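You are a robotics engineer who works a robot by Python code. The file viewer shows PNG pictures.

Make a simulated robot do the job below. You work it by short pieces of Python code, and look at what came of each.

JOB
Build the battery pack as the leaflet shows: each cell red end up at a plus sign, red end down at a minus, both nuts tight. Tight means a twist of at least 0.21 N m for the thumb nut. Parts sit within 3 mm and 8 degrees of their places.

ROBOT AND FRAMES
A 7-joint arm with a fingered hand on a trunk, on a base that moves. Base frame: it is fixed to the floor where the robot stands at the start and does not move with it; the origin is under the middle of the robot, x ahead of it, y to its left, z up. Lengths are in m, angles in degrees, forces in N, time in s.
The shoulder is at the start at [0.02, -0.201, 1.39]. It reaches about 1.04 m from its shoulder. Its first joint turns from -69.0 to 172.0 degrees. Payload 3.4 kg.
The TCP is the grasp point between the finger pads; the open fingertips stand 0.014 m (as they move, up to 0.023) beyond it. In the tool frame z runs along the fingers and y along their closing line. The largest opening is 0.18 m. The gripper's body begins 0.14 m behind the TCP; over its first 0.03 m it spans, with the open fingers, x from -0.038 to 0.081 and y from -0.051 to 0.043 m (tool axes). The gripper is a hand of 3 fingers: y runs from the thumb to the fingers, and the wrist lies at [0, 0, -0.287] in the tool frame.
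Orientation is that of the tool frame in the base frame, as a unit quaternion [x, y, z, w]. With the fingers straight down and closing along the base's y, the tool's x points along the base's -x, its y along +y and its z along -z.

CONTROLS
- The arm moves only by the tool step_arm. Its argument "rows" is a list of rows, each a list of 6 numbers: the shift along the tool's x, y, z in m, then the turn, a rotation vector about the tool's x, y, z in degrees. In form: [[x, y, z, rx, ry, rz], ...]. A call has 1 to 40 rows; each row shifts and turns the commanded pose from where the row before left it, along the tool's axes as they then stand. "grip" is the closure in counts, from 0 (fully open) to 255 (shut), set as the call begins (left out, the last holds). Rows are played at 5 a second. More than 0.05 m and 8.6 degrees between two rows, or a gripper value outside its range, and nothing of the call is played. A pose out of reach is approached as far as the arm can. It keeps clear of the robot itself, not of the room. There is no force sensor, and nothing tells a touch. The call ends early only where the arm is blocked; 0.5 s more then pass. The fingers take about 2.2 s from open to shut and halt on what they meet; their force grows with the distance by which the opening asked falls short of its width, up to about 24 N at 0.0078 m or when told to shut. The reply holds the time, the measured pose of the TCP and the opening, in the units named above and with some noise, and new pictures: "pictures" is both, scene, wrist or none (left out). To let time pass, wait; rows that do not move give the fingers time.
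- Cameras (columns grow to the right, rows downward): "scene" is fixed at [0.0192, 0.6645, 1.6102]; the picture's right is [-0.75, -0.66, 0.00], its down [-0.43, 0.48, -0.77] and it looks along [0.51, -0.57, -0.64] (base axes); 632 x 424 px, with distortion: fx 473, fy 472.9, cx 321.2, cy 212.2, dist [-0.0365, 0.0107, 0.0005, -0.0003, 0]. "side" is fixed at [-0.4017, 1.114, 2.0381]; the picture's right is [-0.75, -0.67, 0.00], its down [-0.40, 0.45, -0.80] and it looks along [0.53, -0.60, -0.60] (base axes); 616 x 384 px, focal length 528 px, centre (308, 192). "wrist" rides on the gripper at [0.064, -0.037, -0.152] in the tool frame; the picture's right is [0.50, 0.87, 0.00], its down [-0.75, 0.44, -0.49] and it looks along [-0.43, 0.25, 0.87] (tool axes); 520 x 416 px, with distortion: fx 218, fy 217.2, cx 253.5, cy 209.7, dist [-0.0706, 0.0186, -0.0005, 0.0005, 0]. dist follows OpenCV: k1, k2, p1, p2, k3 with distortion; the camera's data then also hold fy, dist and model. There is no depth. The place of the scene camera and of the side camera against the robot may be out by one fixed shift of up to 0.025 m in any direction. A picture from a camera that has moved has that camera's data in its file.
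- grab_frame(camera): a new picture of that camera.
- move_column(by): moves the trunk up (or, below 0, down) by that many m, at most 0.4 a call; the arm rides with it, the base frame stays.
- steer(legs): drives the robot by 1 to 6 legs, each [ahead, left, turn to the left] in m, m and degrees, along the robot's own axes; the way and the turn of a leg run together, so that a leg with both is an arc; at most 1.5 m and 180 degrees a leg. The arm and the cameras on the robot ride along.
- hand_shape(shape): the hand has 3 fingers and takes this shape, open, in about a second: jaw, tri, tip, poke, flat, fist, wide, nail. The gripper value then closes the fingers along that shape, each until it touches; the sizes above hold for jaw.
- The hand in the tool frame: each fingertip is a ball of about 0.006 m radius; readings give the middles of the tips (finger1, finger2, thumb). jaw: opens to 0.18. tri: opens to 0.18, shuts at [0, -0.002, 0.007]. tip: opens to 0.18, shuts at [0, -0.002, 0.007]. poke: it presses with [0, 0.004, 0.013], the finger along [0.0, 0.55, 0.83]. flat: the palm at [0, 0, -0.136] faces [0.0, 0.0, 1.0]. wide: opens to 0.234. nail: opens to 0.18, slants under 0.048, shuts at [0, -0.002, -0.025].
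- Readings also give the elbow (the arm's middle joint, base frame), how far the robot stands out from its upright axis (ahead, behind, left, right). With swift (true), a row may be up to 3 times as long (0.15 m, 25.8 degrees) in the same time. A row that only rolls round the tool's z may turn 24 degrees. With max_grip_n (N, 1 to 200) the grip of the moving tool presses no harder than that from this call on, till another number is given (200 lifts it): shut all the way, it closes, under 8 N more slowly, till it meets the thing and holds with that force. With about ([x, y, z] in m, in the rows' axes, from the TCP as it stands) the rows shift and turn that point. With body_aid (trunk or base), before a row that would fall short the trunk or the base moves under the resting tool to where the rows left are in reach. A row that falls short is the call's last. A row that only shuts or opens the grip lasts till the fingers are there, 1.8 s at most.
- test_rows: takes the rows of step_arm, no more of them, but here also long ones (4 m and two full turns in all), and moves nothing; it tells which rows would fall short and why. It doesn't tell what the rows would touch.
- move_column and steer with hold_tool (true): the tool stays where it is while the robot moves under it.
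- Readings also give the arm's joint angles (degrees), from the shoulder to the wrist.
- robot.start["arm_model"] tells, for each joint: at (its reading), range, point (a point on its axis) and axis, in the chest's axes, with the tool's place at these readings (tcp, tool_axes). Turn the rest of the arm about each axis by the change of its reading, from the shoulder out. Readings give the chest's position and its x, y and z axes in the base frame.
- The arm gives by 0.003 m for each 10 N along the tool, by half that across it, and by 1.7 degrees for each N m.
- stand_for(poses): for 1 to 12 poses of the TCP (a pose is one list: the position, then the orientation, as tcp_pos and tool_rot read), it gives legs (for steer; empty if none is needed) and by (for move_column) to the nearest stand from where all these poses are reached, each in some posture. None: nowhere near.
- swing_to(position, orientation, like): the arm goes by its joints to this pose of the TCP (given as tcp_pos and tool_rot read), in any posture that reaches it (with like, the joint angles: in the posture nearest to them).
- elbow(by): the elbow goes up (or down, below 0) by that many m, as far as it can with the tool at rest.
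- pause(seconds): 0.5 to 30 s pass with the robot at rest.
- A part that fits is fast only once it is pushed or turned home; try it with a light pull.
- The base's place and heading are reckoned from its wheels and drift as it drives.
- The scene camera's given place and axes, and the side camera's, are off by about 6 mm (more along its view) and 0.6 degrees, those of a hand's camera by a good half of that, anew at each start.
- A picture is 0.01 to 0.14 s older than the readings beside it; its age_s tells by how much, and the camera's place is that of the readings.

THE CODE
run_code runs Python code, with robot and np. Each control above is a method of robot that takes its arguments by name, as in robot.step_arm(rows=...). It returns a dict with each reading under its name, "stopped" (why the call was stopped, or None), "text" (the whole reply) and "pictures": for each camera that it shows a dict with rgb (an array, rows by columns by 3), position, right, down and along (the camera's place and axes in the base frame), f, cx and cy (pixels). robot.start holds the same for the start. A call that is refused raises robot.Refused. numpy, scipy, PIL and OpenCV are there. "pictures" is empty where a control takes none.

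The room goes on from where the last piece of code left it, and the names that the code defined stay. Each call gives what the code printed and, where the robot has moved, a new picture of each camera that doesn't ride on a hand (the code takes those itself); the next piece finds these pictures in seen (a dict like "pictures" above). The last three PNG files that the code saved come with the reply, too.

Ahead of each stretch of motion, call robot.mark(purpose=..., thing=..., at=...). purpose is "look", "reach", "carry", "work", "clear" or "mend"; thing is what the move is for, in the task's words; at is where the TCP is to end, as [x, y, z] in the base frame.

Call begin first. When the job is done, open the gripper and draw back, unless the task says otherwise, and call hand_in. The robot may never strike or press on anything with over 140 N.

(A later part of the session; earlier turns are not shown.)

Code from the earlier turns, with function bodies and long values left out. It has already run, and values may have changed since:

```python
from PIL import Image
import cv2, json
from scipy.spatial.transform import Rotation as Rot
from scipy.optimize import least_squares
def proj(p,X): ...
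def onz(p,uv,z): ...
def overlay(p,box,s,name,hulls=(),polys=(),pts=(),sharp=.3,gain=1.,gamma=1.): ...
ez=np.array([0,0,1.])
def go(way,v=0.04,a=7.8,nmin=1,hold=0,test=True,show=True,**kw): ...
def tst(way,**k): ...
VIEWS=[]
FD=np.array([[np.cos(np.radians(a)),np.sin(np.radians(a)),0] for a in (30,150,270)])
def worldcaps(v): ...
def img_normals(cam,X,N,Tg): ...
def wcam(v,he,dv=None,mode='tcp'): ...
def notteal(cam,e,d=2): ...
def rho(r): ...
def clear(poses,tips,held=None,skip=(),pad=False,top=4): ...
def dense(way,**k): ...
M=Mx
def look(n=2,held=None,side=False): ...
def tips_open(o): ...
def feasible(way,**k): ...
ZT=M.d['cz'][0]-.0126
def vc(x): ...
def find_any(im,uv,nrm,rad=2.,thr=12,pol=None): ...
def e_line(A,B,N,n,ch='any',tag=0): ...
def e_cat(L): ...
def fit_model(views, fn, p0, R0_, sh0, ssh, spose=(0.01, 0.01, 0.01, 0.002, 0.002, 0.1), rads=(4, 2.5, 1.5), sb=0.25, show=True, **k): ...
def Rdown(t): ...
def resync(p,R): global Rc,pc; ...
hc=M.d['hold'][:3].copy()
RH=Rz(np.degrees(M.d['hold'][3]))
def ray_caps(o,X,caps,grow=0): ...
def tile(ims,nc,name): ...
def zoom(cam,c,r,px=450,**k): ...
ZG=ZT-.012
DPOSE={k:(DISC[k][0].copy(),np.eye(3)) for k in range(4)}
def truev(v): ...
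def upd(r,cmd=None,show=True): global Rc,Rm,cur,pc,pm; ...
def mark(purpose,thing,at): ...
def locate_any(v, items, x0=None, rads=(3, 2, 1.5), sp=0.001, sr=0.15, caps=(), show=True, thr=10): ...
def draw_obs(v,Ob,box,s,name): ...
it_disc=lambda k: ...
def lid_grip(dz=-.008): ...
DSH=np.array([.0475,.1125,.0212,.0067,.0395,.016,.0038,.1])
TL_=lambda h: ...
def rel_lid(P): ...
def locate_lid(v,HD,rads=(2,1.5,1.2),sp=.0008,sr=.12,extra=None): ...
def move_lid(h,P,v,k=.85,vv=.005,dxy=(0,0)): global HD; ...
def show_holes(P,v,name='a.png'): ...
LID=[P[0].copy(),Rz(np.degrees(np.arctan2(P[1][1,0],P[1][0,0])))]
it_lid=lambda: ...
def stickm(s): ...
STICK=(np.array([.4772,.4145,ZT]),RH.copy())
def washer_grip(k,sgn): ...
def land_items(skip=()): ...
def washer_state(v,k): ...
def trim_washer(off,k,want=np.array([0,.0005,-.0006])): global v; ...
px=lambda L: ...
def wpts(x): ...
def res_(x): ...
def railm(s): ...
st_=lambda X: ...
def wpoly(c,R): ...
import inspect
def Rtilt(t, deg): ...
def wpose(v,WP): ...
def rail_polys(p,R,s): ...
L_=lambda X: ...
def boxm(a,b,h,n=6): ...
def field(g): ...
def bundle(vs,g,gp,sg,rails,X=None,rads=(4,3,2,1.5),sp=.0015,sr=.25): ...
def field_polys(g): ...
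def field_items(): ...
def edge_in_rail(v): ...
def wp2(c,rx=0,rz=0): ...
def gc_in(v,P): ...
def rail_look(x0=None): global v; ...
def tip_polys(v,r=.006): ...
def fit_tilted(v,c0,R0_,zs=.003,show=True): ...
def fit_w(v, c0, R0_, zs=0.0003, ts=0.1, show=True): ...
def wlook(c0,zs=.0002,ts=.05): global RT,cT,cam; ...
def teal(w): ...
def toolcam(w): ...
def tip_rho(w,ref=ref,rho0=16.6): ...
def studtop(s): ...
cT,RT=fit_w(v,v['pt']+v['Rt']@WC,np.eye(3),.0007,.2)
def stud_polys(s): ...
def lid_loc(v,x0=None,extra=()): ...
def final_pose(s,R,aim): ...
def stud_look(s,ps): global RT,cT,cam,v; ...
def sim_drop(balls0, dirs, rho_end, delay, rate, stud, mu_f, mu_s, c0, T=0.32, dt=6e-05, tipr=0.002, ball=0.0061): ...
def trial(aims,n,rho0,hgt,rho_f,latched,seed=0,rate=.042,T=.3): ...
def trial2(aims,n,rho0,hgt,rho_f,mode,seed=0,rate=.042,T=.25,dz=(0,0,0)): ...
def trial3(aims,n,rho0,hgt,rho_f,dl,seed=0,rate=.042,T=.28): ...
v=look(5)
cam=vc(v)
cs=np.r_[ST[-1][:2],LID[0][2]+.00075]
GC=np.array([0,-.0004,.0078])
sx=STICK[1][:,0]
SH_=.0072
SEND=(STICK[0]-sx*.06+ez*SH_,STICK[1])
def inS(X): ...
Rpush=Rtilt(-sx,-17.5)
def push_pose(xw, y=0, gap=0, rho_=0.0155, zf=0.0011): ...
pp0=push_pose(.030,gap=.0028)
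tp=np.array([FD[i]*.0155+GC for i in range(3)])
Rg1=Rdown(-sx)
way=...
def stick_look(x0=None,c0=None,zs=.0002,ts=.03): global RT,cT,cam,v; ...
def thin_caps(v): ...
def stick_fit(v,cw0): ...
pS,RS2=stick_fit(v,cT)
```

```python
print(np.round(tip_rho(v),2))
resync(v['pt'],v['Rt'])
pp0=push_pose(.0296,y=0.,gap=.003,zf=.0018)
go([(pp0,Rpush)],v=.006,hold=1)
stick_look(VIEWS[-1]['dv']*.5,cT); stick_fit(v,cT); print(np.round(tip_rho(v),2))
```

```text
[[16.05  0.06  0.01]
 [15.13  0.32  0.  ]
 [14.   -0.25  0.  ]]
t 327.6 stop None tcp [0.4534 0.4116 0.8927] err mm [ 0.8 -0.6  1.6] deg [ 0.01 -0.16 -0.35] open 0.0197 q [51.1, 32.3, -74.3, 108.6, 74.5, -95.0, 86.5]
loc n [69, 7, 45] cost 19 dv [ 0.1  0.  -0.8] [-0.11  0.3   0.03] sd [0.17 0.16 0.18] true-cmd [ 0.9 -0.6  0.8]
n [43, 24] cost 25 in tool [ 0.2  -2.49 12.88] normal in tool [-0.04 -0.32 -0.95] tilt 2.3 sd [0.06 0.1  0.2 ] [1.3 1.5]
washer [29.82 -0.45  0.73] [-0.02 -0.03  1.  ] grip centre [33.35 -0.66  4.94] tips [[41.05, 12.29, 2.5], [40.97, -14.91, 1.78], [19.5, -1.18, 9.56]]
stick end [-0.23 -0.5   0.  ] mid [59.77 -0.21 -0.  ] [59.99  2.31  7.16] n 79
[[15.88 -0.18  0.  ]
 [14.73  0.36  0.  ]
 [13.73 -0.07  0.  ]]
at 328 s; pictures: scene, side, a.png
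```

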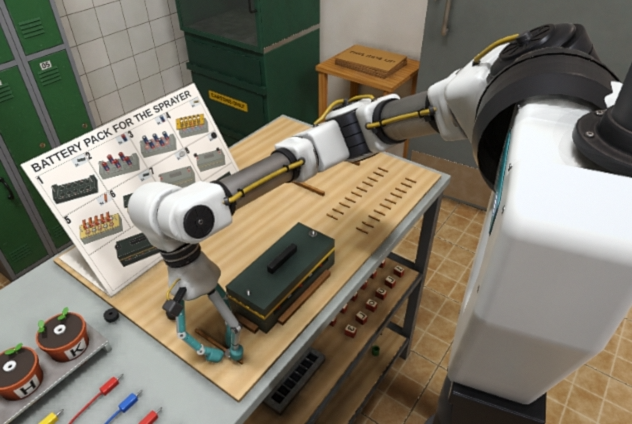

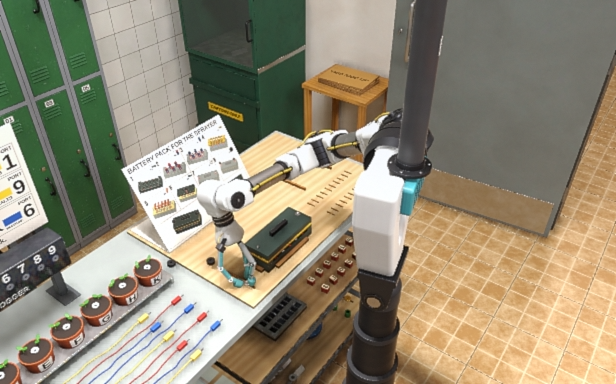

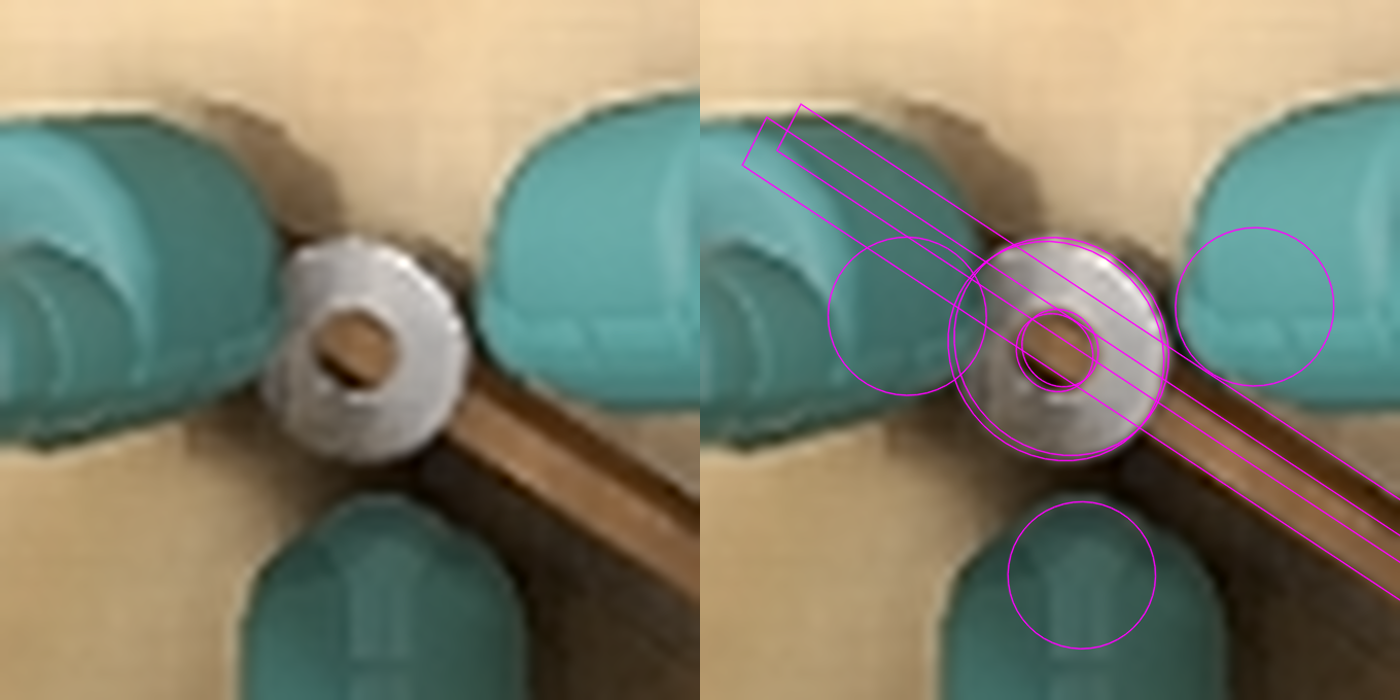

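```python
resync(v['pt'],v['Rt'])
tgt=pc+SEND[1]@[-.014,.0005,-.0005]
mark('carry','washer',pc+SEND[1]@[-.027,.0005,-.0005])
go([(pc+SEND[1]@[-.003,.0005,-.0005],Rc),(tgt,Rc)],v=.003)
stick_look(VIEWS[-1]['dv']*.5,SEND[0]+SEND[1]@[.0195,-.0004,.00075]); stick_fit(v,cT);
```

```text
t 329.2 stop None tcp [0.4392 0.4112 0.8921] err mm [-0.3  0.4  0.7] deg [ 0.11 -0.3  -0.03] open 0.0197 q [50.2, 32.7, -74.6, 111.0, 73.8, -95.0, 88.4]
loc n [82, 13, 28] cost 29 dv [-1. -0. -1.] [-0.18  0.23  0.01] sd [0.14 0.16 0.2 ] true-cmd [-1.3  0.3 -0.3]
n [47, 24] cost 31 in tool [-0.37  2.42 10.55] normal in tool [-0.03 -0.3  -0.95] tilt 1.6 sd [0.06 0.1  0.2 ] [1.3 1.4]
washer [19.92 -0.12  0.69] [-0.   -0.03  1.  ] grip centre [18.07  0.27  4.16] tips [[25.77, 13.22, 1.71], [25.68, -13.99, 1.03], [4.2, -0.23, 8.77]]
stick end [ 0.   -0.19  0.  ] mid [60.   -0.02 -0.  ] [60.    2.31  7.11] n 85
at 329 s; pictures: scene, side, a.png
```

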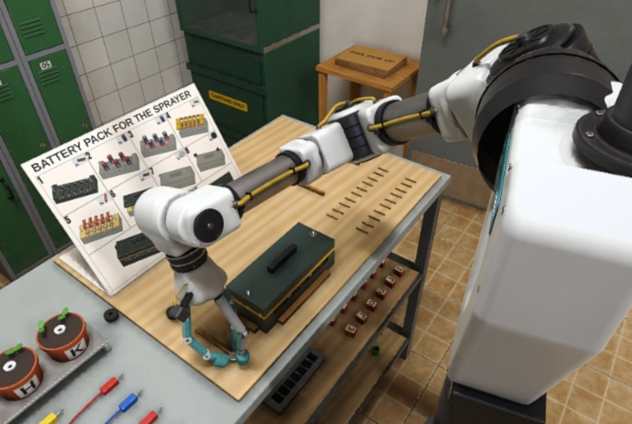

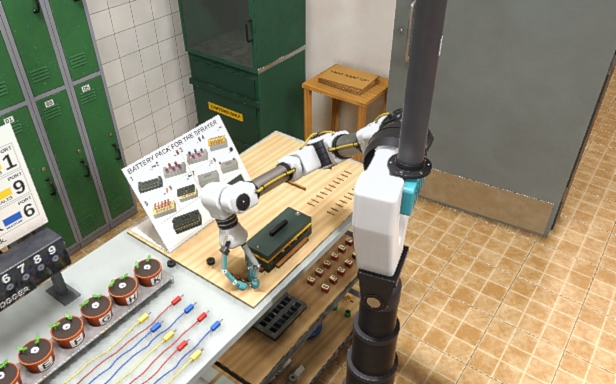

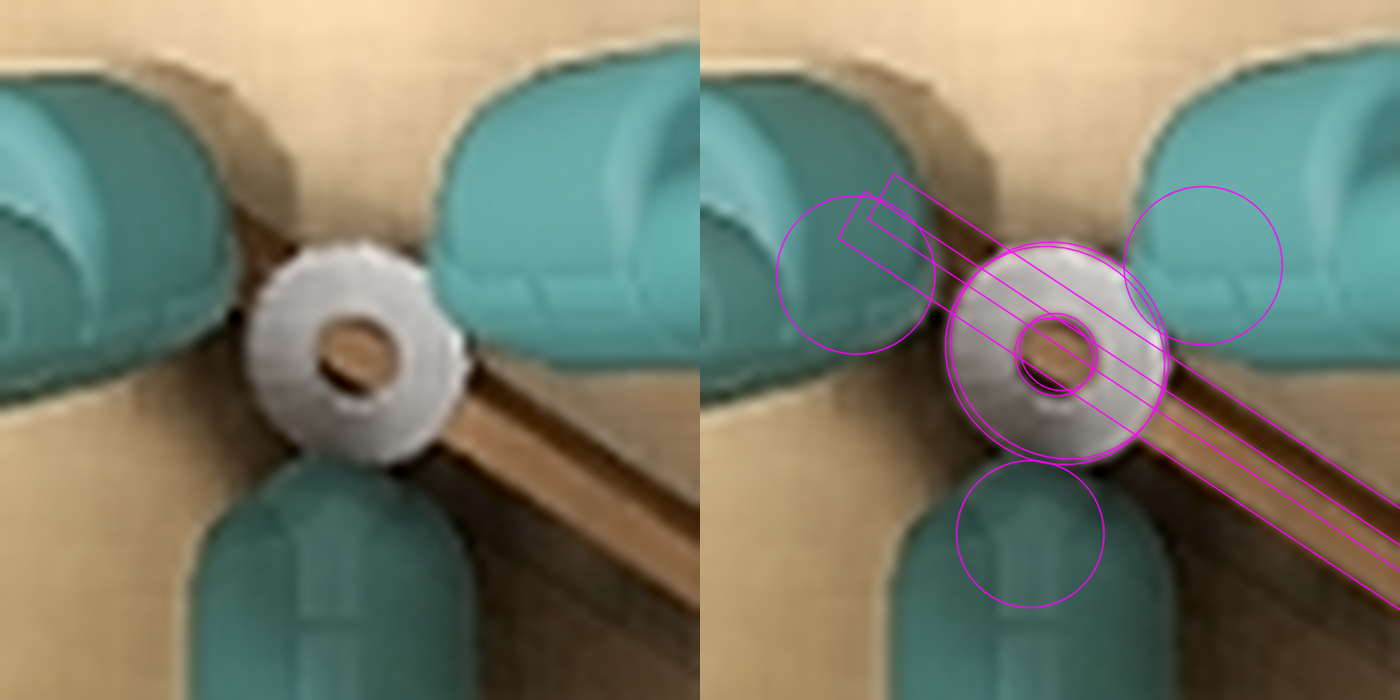

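```python
resync(v['pt'],v['Rt'])
go([(pc+SEND[1]@[-.0130,-.0001,0],Rc)],v=.003)
stick_look(VIEWS[-1]['dv']*.5,SEND[0]+SEND[1]@[.007,-.0001,.00075]); stick_fit(v,cT);
```

```text
t 330.9 stop None tcp [0.4255 0.4102 0.891 ] err mm [ 0.3  0.4 -0.1] deg [ 0.18 -0.23 -0.01] open 0.0197 q [49.5, 33.0, -74.9, 113.1, 73.2, -95.0, 90.0]
loc n [79, 17, 24] cost 20 dv [-0.5 -0.   0. ] [-0.1   0.18  0.11] sd [0.12 0.17 0.23] true-cmd [-0.2  0.4 -0.1]
n [47, 24] cost 29 in tool [-0.26  2.51 10.44] normal in tool [-0.02 -0.3  -0.95] tilt 1.2 sd [0.06 0.1  0.2 ] [1.4 1.5]
washer [6.86 0.31 0.69] [ 0.   -0.02  1.  ] grip centre [4.88 0.58 4.09] tips [[12.57, 13.55, 1.66], [12.53, -13.65, 0.94], [-8.98, 0.05, 8.67]]
stick end [ 0.  -0.3  0. ] mid [60.   -0.02 -0.  ] [60.    2.32  7.12] n 80
at 331 s; pictures: scene, side, a.png
```

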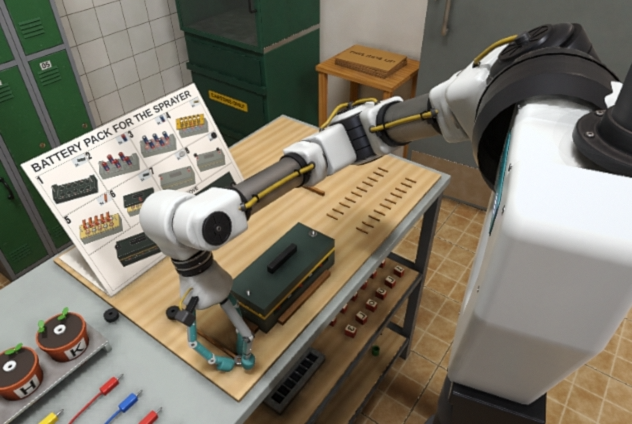

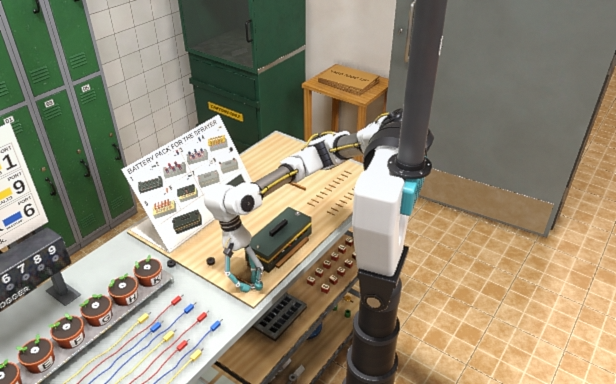

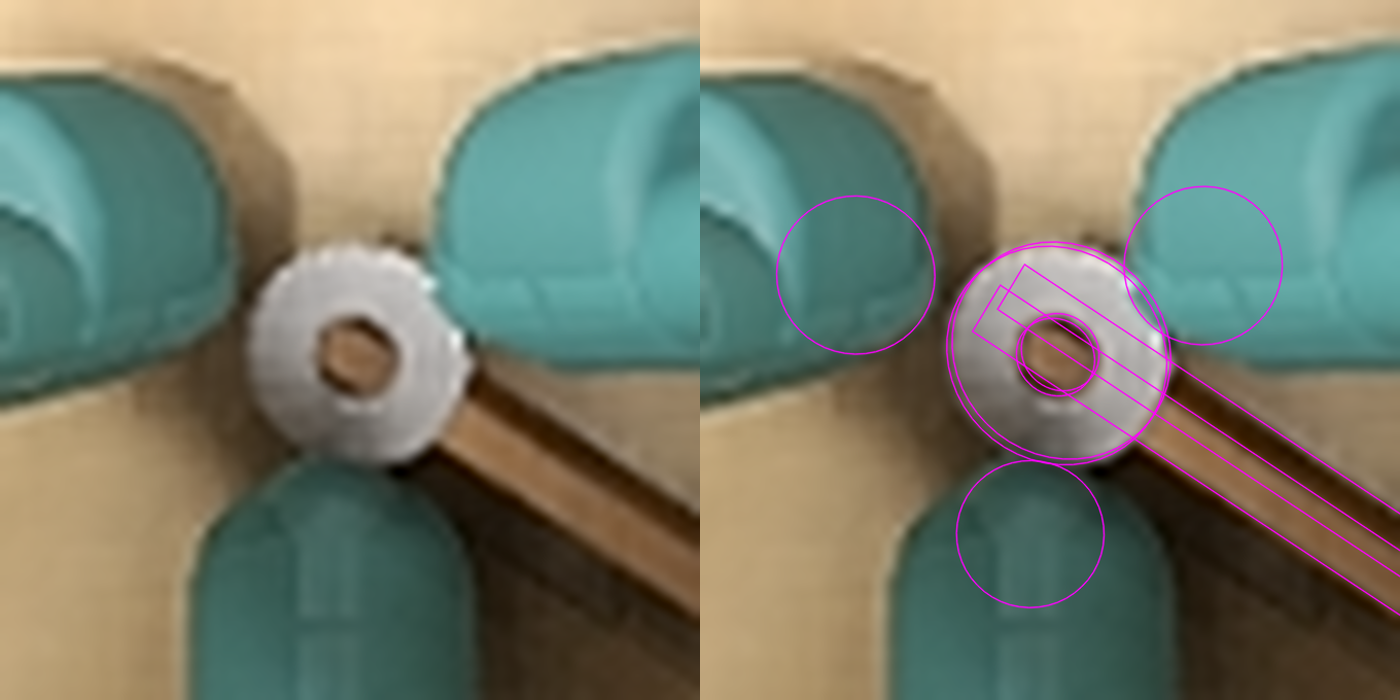

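```python
resync(v['pt'],v['Rt'])
Rg1=Rdown(-sx)
def gpose(x,y,z,R): return SEND[0]+SEND[1]@np.array([x,y,z])*1e-3-R@GC
Rh=Rtilt(-sx,-9)
way=[(gpose(6.0,.4,2.6,Rh),Rh),(gpose(6.8,.2,.4,Rg1),Rg1),(gpose(6.8,.2,-1.9,Rg1),Rg1,.0015)]
for p_,R_ in dense(way,v=.003,a=4)[::3]: print(inS(p_+np.array([FD[i]*.0186+GC for i in range(3)])@R_.T)[[0,2]].tolist())
mark('reach','washer',way[1][0])
go(way,v=.003,a=4,grip=220,hold=3)
cmd_touch=pc.copy()
stick_look(VIEWS[-1]['dv']*.5,cT); stick_fit(v,cT); print(v['tips'])
```

```text
[[13.97, 16.64, 1.27], [-12.82, 0.64, 9.28]]
[[14.51, 16.58, 1.24], [-12.67, 0.54, 7.72]]
[[15.19, 16.49, 1.11], [-12.39, 0.4, 5.36]]
[[15.71, 16.38, 0.81], [-12.12, 0.27, 2.82]]
[[16.01, 16.31, 0.07], [-11.88, 0.2, 0.41]]
[[16.1, 16.31, -1.2], [-11.8, 0.2, -1.2]]
t 332.8 stop None tcp [0.4268 0.4105 0.8855] err mm [ 2.2  0.7 -0. ] deg [ 0.09 -0.24 -0.08] open 0.0261 q [47.7, 34.7, -83.0, 124.9, 50.9, -94.5, 100.6]
loc n [122, 5, 15, 29] cost 96 dv [-1.1 -0.4  1.3] [0.67 0.28 0.1 ] sd [0.14 0.18 0.23] true-cmd [1.  0.3 1.3]
n [48, 24] cost 16 in tool [-0.53 -0.36  6.51] normal in tool [ 0.01  0.   -1.  ] tilt 0.1 sd [0.08 0.09 0.2 ] [1.3 1.3]
washer [ 7.92 -0.01  0.66] [ 0. -0.  1.] grip centre [ 7.88  0.54 -0.62] tips [[16.97, 17.05, -1.69], [17.48, -16.86, -0.64], [-9.12, 0.03, -0.53]]
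stick end [ 1.02 -0.32  0.  ] mid [61.02 -0.19  0.  ] [59.98  2.45  7.19] n 99
[[ 0.0165  0.0087  0.0083]
 [-0.0174  0.0092  0.0068]
 [-0.0005 -0.0174  0.0069]]
at 333 s; pictures: scene, side, a.png
```

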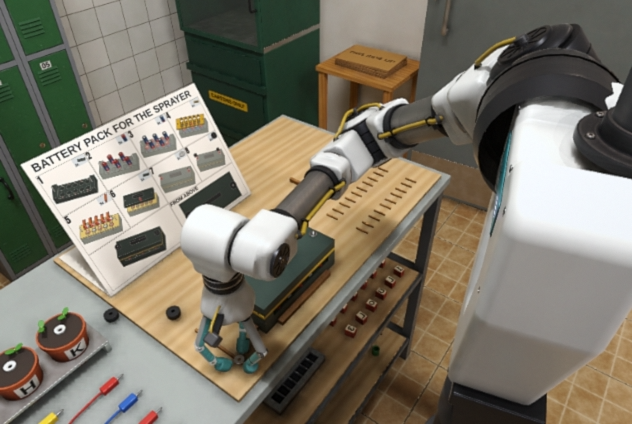

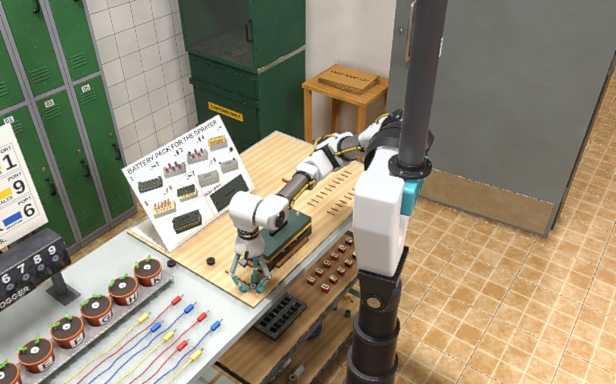

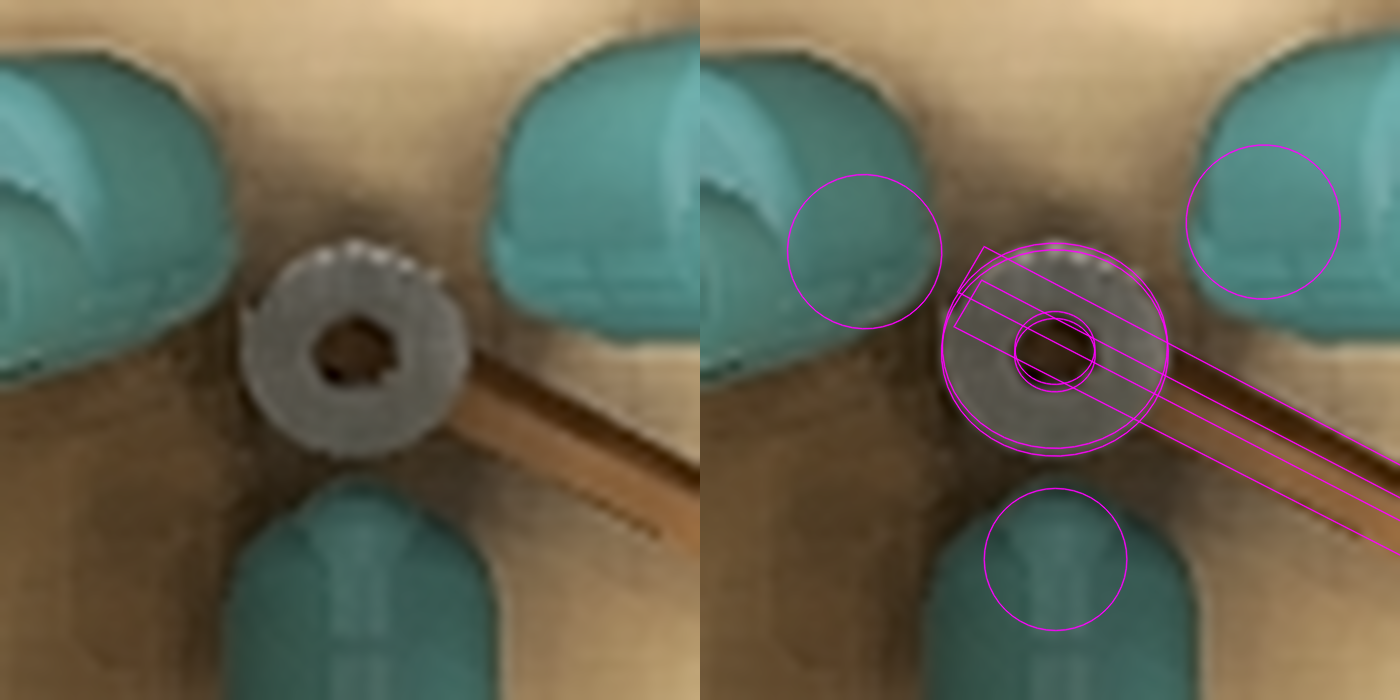

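```python
draw_obs(v,locate_any.Ob,(0,0,520,416),3,'b.png')
overlay(vc(v),(150,190,400,400),5,'a.png',gamma=.6,polys=rail_polys(*STICK,[.06,.0023,.0072])+[LID[0]+np.array([[-1,-1,0],[1,-1,0],[1,1,0],[-1,1,0]])*DSH[:3]@LID[1].T-ez*z for z in (0,DSH[2])]);
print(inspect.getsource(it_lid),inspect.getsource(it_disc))
```

```text
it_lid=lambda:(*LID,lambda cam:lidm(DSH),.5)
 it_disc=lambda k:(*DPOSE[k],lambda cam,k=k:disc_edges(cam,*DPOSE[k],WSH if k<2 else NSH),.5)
at 333 s; pictures: b.png, a.png
```

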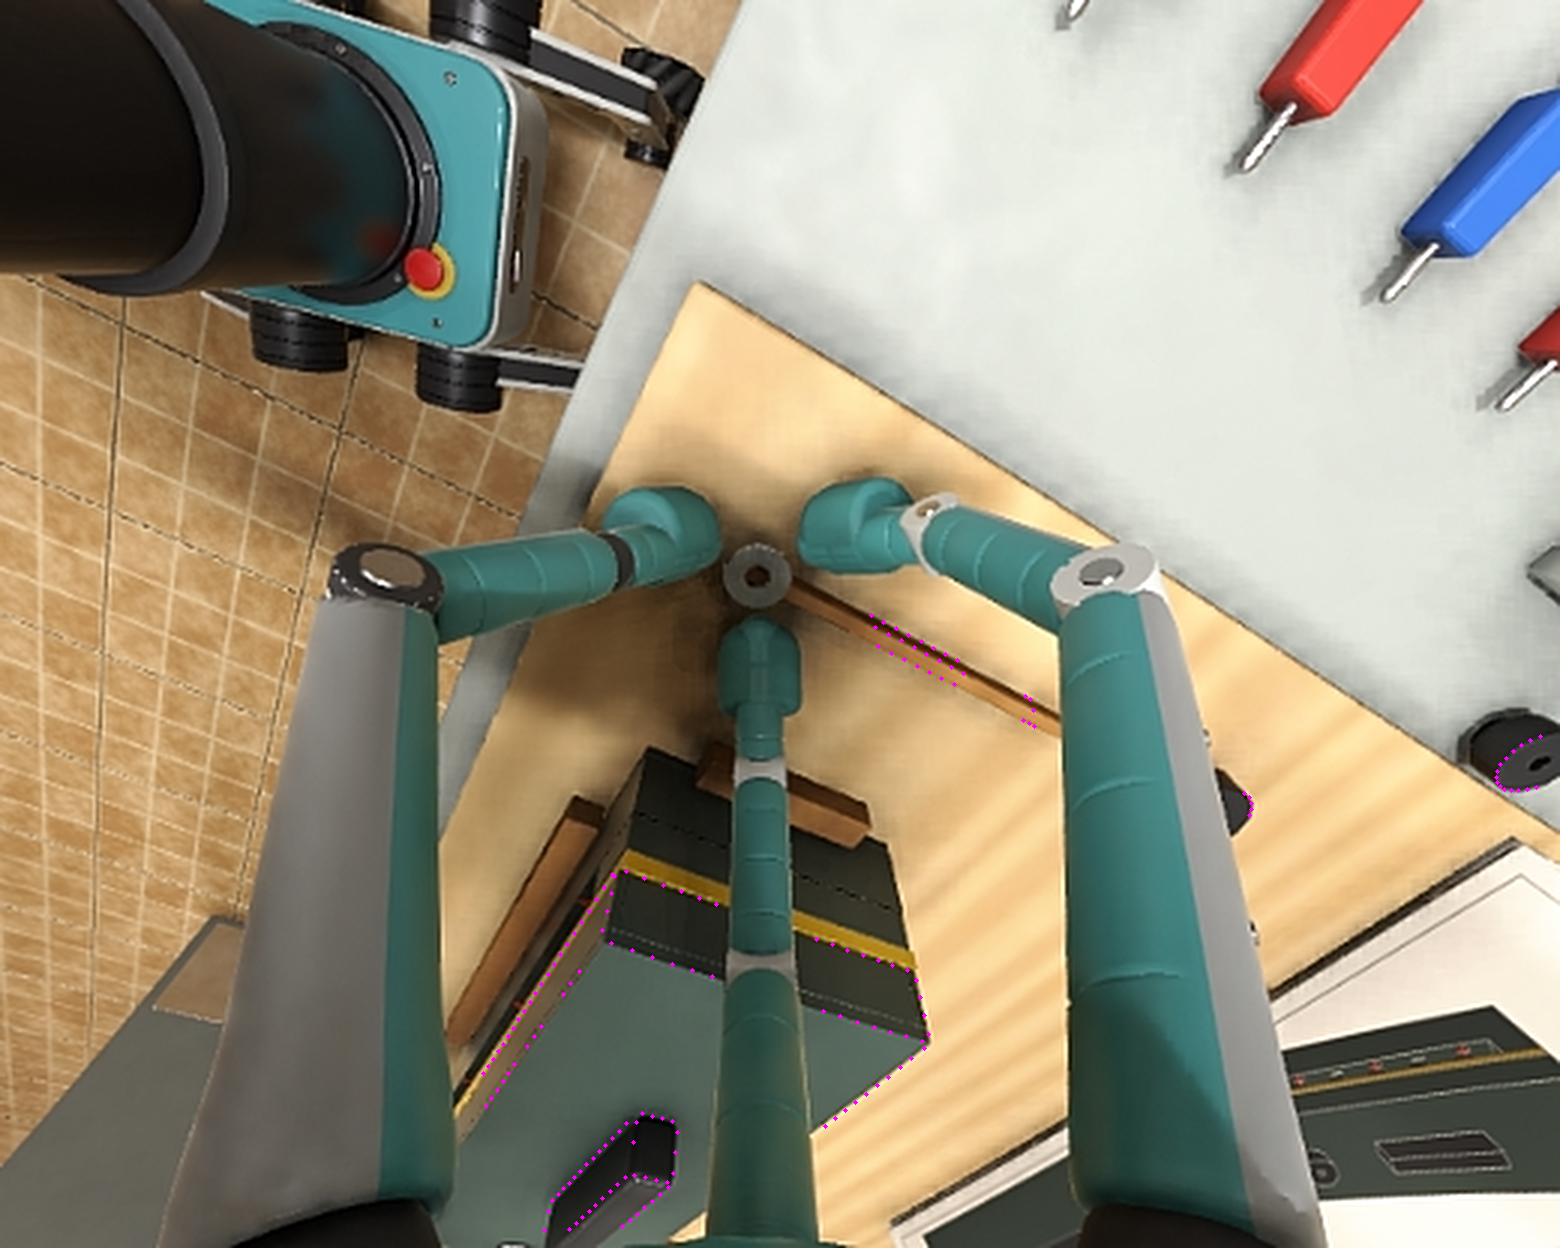

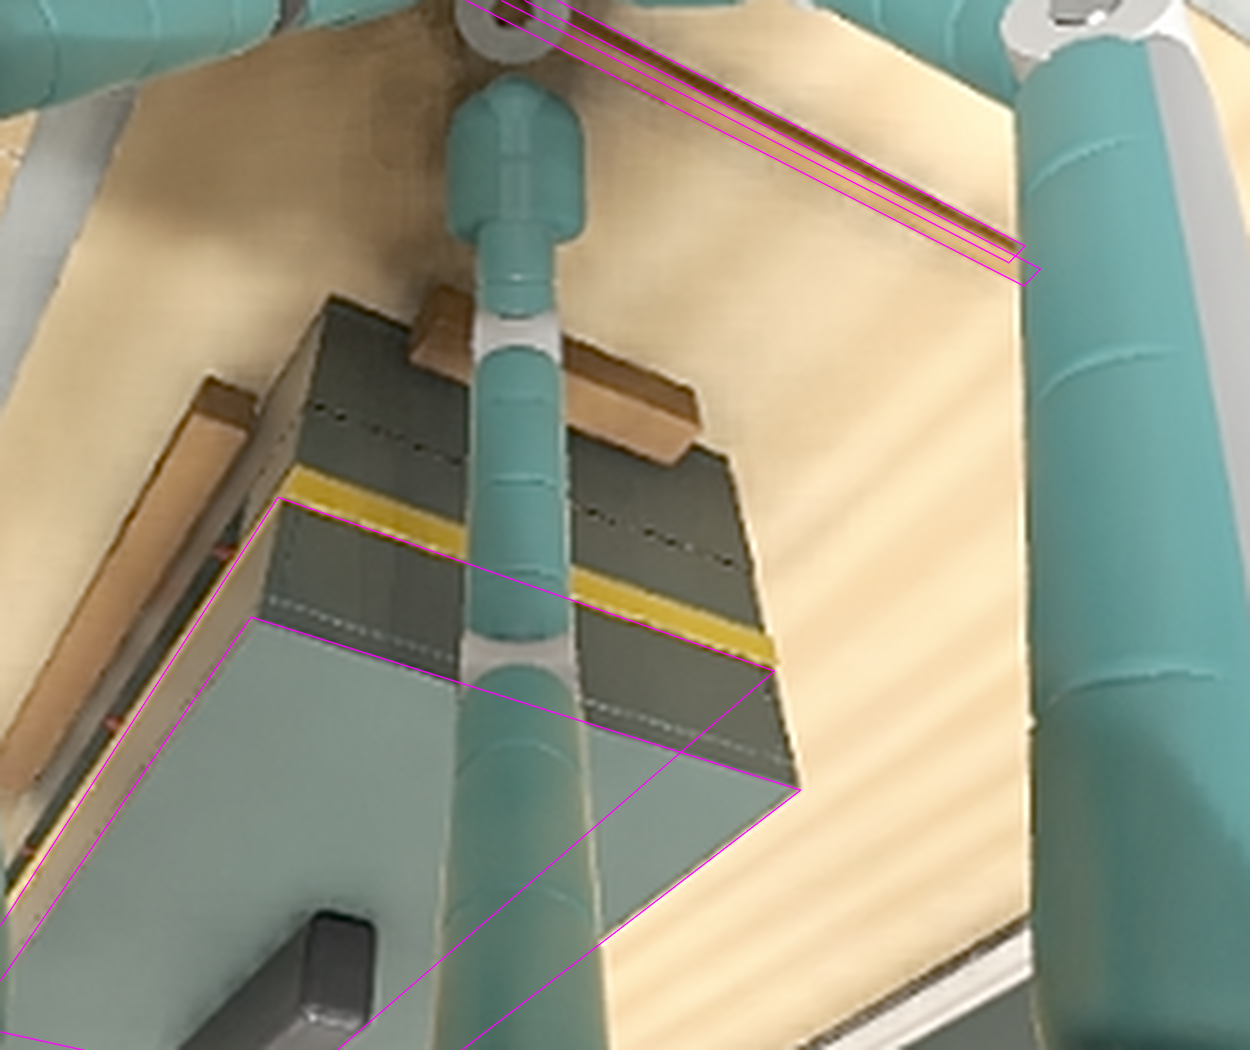

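```python
def line_item(cam,uvA,uvB,z,n=30,rad=2.5):
    A_,B_=onz(cam,np.array([uvA,uvB],float),z); d=(B_-A_)/np.linalg.norm(B_-A_); N_=np.cross(ez,d)
    for it in range(2):
        X=A_+np.outer(np.linspace(0,1,n),B_-A_); uv,nr=img_normals(cam,X,np.tile(N_,(n,1)),np.tile(d,(n,1))); e,g,_=find_any(cam['rgbf'],uv,nr,rad,8); Y=onz(cam,e[g],z)
        s=(Y-A_)@d; o=(Y-A_)@N_; k=np.polyfit(s,o,1); L=np.linalg.norm(B_-A_); A_,B_=A_+N_*k[1],B_+N_*(k[1]+k[0]*L); d=(B_-A_)/np.linalg.norm(B_-A_); N_=np.cross(ez,d); rad=1.5
    return A_,B_
def as_item(A_,B_,n=24,sg=.5):
    ed=e_cat([e_line(A_,B_,np.cross(ez,(B_-A_)/np.linalg.norm(B_-A_)),n)]); return (np.zeros(3),np.eye(3),lambda cam:(ed,[]),sg)
vprev=VIEWS[-2]; vt=v
cp=vc(vprev); Image.fromarray(cv2.resize(vprev['w']['rgb'],None,fx=3,fy=3,interpolation=cv2.INTER_CUBIC)).save('a.png')
cam=vc(v)
E1=line_item(cam,np.array([705,286])/3,np.array([1040,490])/3,ZT); E2=line_item(cam,np.array([693,292])/3,np.array([600,485])/3,ZT); E3=line_item(cam,np.array([1200,590])/3,np.array([1450,745])/3,ZT)
print([inS(q).tolist() for E_ in (E1,E2,E3) for q in E_])
def edges_from(w,Es):
    c=vc(w); return [line_item(c,proj(c,A_),proj(c,B_),ZT) for A_,B_ in Es]
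for w in VIEWS[-5:-1]:
    try: print([inS(q).tolist() for E_ in edges_from(w,(E1,E2)) for q in E_])
    except Exception as e: print(e)
```

```text
[[-36.27, 54.48, -7.2], [63.01, 54.57, -7.2], [-39.2, 52.14, -7.2], [-39.3, -0.51, -7.2], [124.72, 54.48, -7.2], [252.53, 56.97, -7.2]]
[[-36.27, 53.85, -7.2], [63.01, 54.27, -7.2], [-39.13, 52.14, -7.2], [-39.06, -0.51, -7.2]]
[[-36.27, 54.13, -7.2], [63.01, 54.35, -7.2], [-38.98, 52.14, -7.2], [-39.13, -0.51, -7.2]]
[[-36.27, 54.43, -7.2], [63.01, 54.53, -7.2], [-39.15, 52.14, -7.2], [-39.33, -0.51, -7.2]]
[[-36.27, 54.26, -7.2], [63.01, 54.54, -7.2], [-39.48, 52.14, -7.2], [-39.45, -0.51, -7.2]]
at 333 s; pictures: a.png
```

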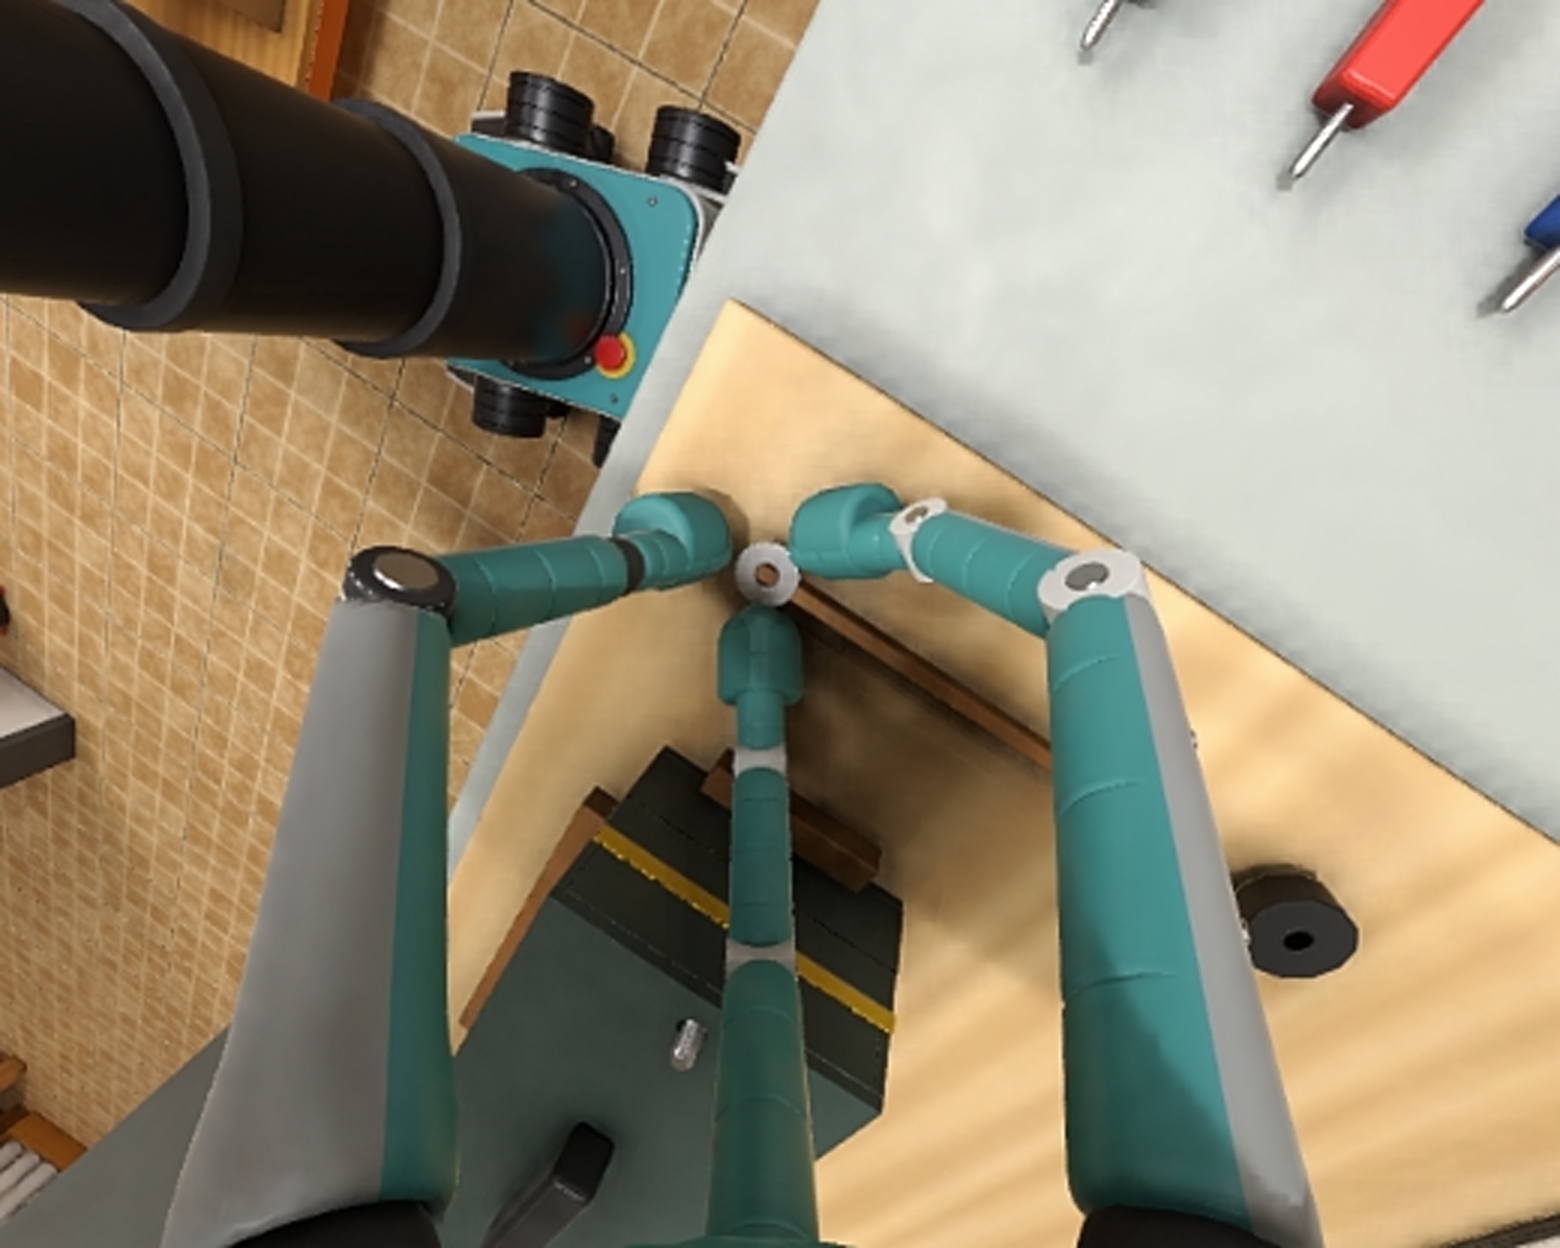

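```python
def make_ref(v):
    cam=vc(v); im=cam['rgbf'].astype(np.float32); g=cv2.GaussianBlur(im,(0,0),.8)
    gx=np.stack([cv2.Sobel(g[...,c],cv2.CV_32F,1,0,ksize=3)/8 for c in range(3)],-1); gy=np.stack([cv2.Sobel(g[...,c],cv2.CV_32F,0,1,ksize=3)/8 for c in range(3)],-1)
    mag=np.sqrt(gx**2+gy**2); k=mag.argmax(-1); yy,xx=np.mgrid[:416,:520]; GX=gx[yy,xx,k]; GY=gy[yy,xx,k]
    ed=cv2.Canny(np.clip(g,0,255).astype(np.uint8),60,110)>0; ed[:8]=ed[-8:]=0; ed[:,:8]=ed[:,-8:]=0
    uv=np.c_[xx[ed],yy[ed]].astype(float)[::2]; n=np.c_[GX[ed],GY[ed]][::2]; n/=np.linalg.norm(n,axis=1,keepdims=True)+1e-9
    e,ok,_=find_any(im,uv,n,1.5,14); uv,n=e[ok],n[ok]
    X=onz(cam,uv,ZT); L=(X-SEND[0])@SEND[1]; off=L[:,1]>.056; X[off]=onz(cam,uv[off],ZG+.003)
    o=cam['position']; D=X-o; oh=RH.T@(o-hc); Dh=D@RH; lo=np.array([-.0475,-.1125,-.03]); hi=np.array([.0475,.1125,.0418])
    t1=(lo-oh)/Dh; t2=(hi-oh)/Dh; tn=np.minimum(t1,t2).max(1); tf=np.maximum(t1,t2).min(1); hit=(tn<tf+.01)&(tn>0); X[hit]=o+D[hit]*tn[hit,None]
    L=(X-SEND[0])@SEND[1]; keep=(L[:,0]>-.042)&(L[:,0]<.22)&~ray_caps(o,X,worldcaps(truev(v)),.002)&notteal(cam,uv,3)&(np.hypot(L[:,0]-.008,L[:,1])>.025)&(X[:,2]<ZT+.08)
    return X[keep],n[keep],uv[keep]
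def track(v,ref,x0,show=True):
    X,n,_=ref; x=np.array(x0)
    for rad in (3,1.5,1.3):
        cam=wcam(v,M.d['he'],x); e,g,_=find_any(cam['rgbf'],proj(cam,X),n,rad,10); g&=notteal(cam,e,3)
        o=least_squares(lambda y:np.r_[rho(((proj(wcam(v,M.d['he'],y),X[g])-e[g])*n[g]).sum(1)/.25),(y-x0)[:3]/.003,(y-x0)[3:]/.005],x,x_scale='jac'); x=o.x
    v['dv']=x; v['pt']=v['p']+x[:3]; v['Rt']=Rot.from_rotvec(x[3:]).as_matrix()@v['R']
    if show: print('track n',g.sum(),'cost %.0f'%o.cost,'sd',np.round(np.sqrt(np.diag(np.linalg.inv(o.jac.T@o.jac)))[:3]*1e3,2),'tilt',np.round(np.degrees(Rot.from_matrix(v['Rt']@Rg1.T).as_rotvec()),2))
REF=make_ref(vt)
im=cv2.resize(vt['w']['rgb'],None,fx=2,fy=2)
for q in REF[2]: cv2.circle(im,tuple(int(t) for t in q*2+.5),1,(255,0,255),-1)
Image.fromarray(im).save('b.png')
def stick_track(zs=.0002,ts=.03,c0=None):
    global v,cam,cT,RT
    w=VIEWS[-1]; v=look(5)
    x0=np.r_[w['pt']+(v['pc']-w['pc'])*.7-v['p'],Rot.from_matrix(v['Rc']@w['Rc'].T@w['Rt']@v['R'].T).as_rotvec()]
    track(v,REF,x0); cam=vc(v); cT,RT=fit_w(v,cT if c0 is None else c0,np.eye(3),zs,ts)
    print('washer',inS(cT),np.round(SEND[1].T@RT[:,2],2),'grip centre',inS(v['pt']+v['Rt']@GC),'commanded',inS(pc+Rc@GC),'tips',v['tips'].tolist())
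    tile([zoom(cam,cT,.022,700,gamma=.8),zoom(cam,cT,.022,700,polys=wpoly(cT,RT)+tip_polys(v),gamma=.8)],2,'a.png')
go([(pc-ez*.0012,Rc)],v=.002,hold=3)
stick_track()
```

```text
t 333.9 stop None tcp [0.4261 0.4089 0.8871] err mm [ 1.5 -0.9  2.8] deg [ 0.02 -0.49 -0.08] open 0.0256 q [47.7, 34.7, -83.1, 124.8, 50.8, -94.7, 100.6]
track n 1422 cost 339 sd [0.01 0.01 0.02] tilt [ 0.64 -0.1  -0.01]
n [48, 24] cost 12 in tool [ 0.39 -0.83  6.56] normal in tool [ 0.02 -0.   -1.  ] tilt 0.5 sd [0.08 0.09 0.2 ] [1.3 1.3]
washer [7.93 0.06 0.64] [-0.01  0.01  1.  ] grip centre [ 8.36 -0.32 -0.61] commanded [ 6.8  0.2 -3.1] tips [[0.0161, 0.0099, 0.0069], [-0.016, 0.0089, 0.0062], [-0.0005, -0.0174, 0.0069]]
at 334 s; pictures: scene, side, b.png, a.png
```

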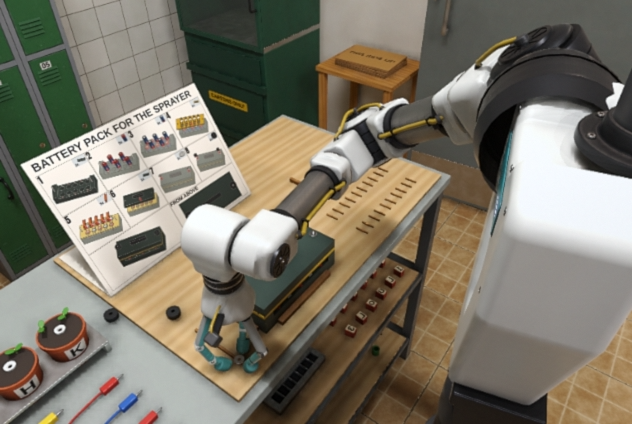

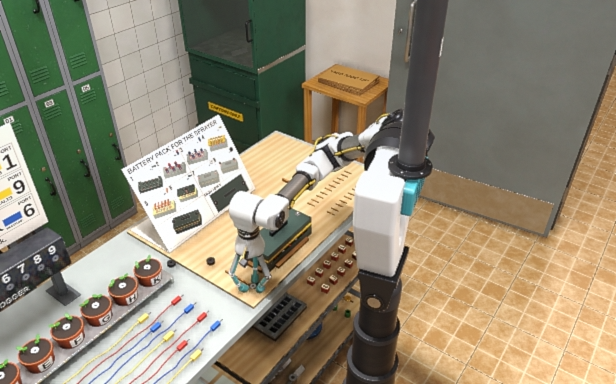

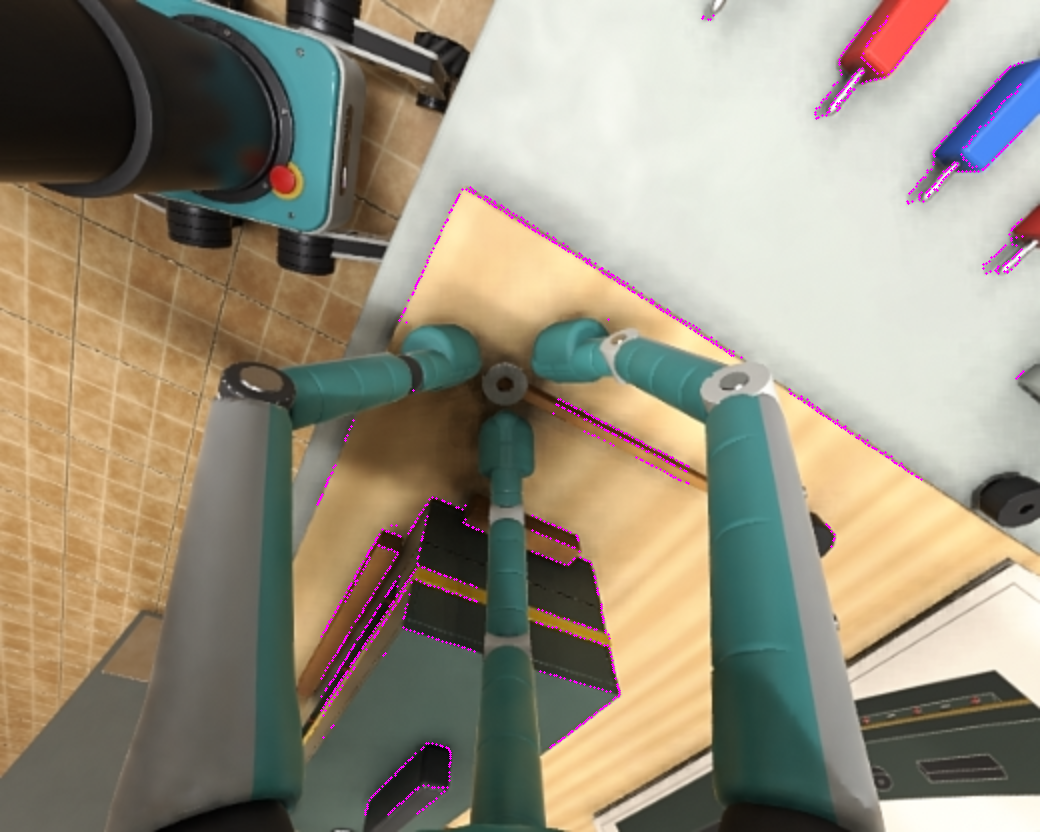

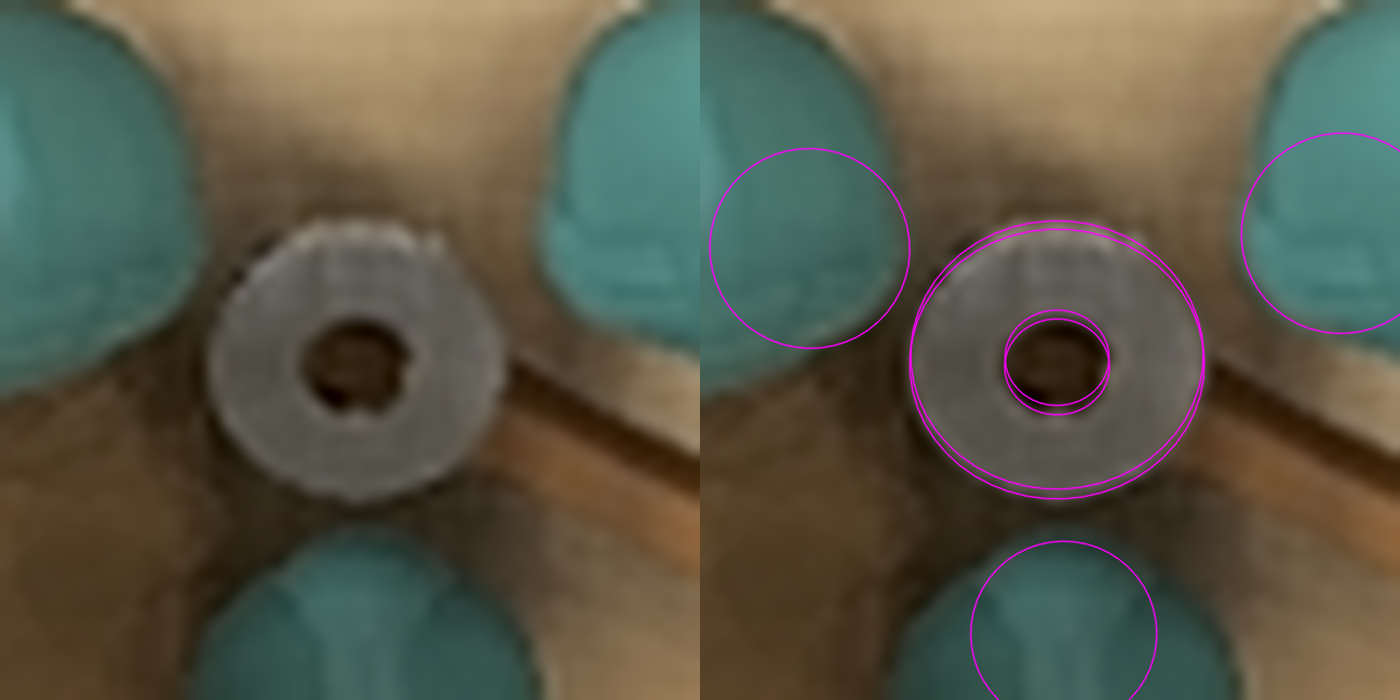

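```python
Rg2=Rtilt(-sx,.8)
tgt=gpose(6.7,.1,1.0,Rg2)
mark('reach','washer',tgt)
go([(tgt,Rg2)],v=.0022,hold=4)
stick_track(); print(np.round(tip_rho(v),2))
```

```text
t 335.2 stop None tcp [0.4256 0.4101 0.8872] err mm [ 1.2  0.5 -1.2] deg [ 0.29  0.   -0.08] open 0.0259 q [47.5, 34.9, -83.1, 125.5, 50.2, -94.6, 100.9]
track n 1415 cost 360 sd [0.01 0.01 0.02] tilt [ 0.98 -0.39 -0.04]
n [47, 24] cost 13 in tool [-0.38  0.01  7.96] normal in tool [ 0.02 -0.01 -1.  ] tilt 1.2 sd [0.08 0.09 0.2 ] [1.3 1.3]
washer [7.88 0.05 0.62] [-0.02  0.    1.  ] grip centre [7.47 0.43 0.78] commanded [6.7 0.1 1. ] tips [[0.0161, 0.0099, 0.0069], [-0.0164, 0.0094, 0.0065], [-0.0005, -0.0174, 0.0069]]
[[19.83 -0.53  0.  ]
 [17.53  0.88  0.  ]
 [16.71  0.13  0.  ]]
at 335 s; pictures: scene, side, a.png
```

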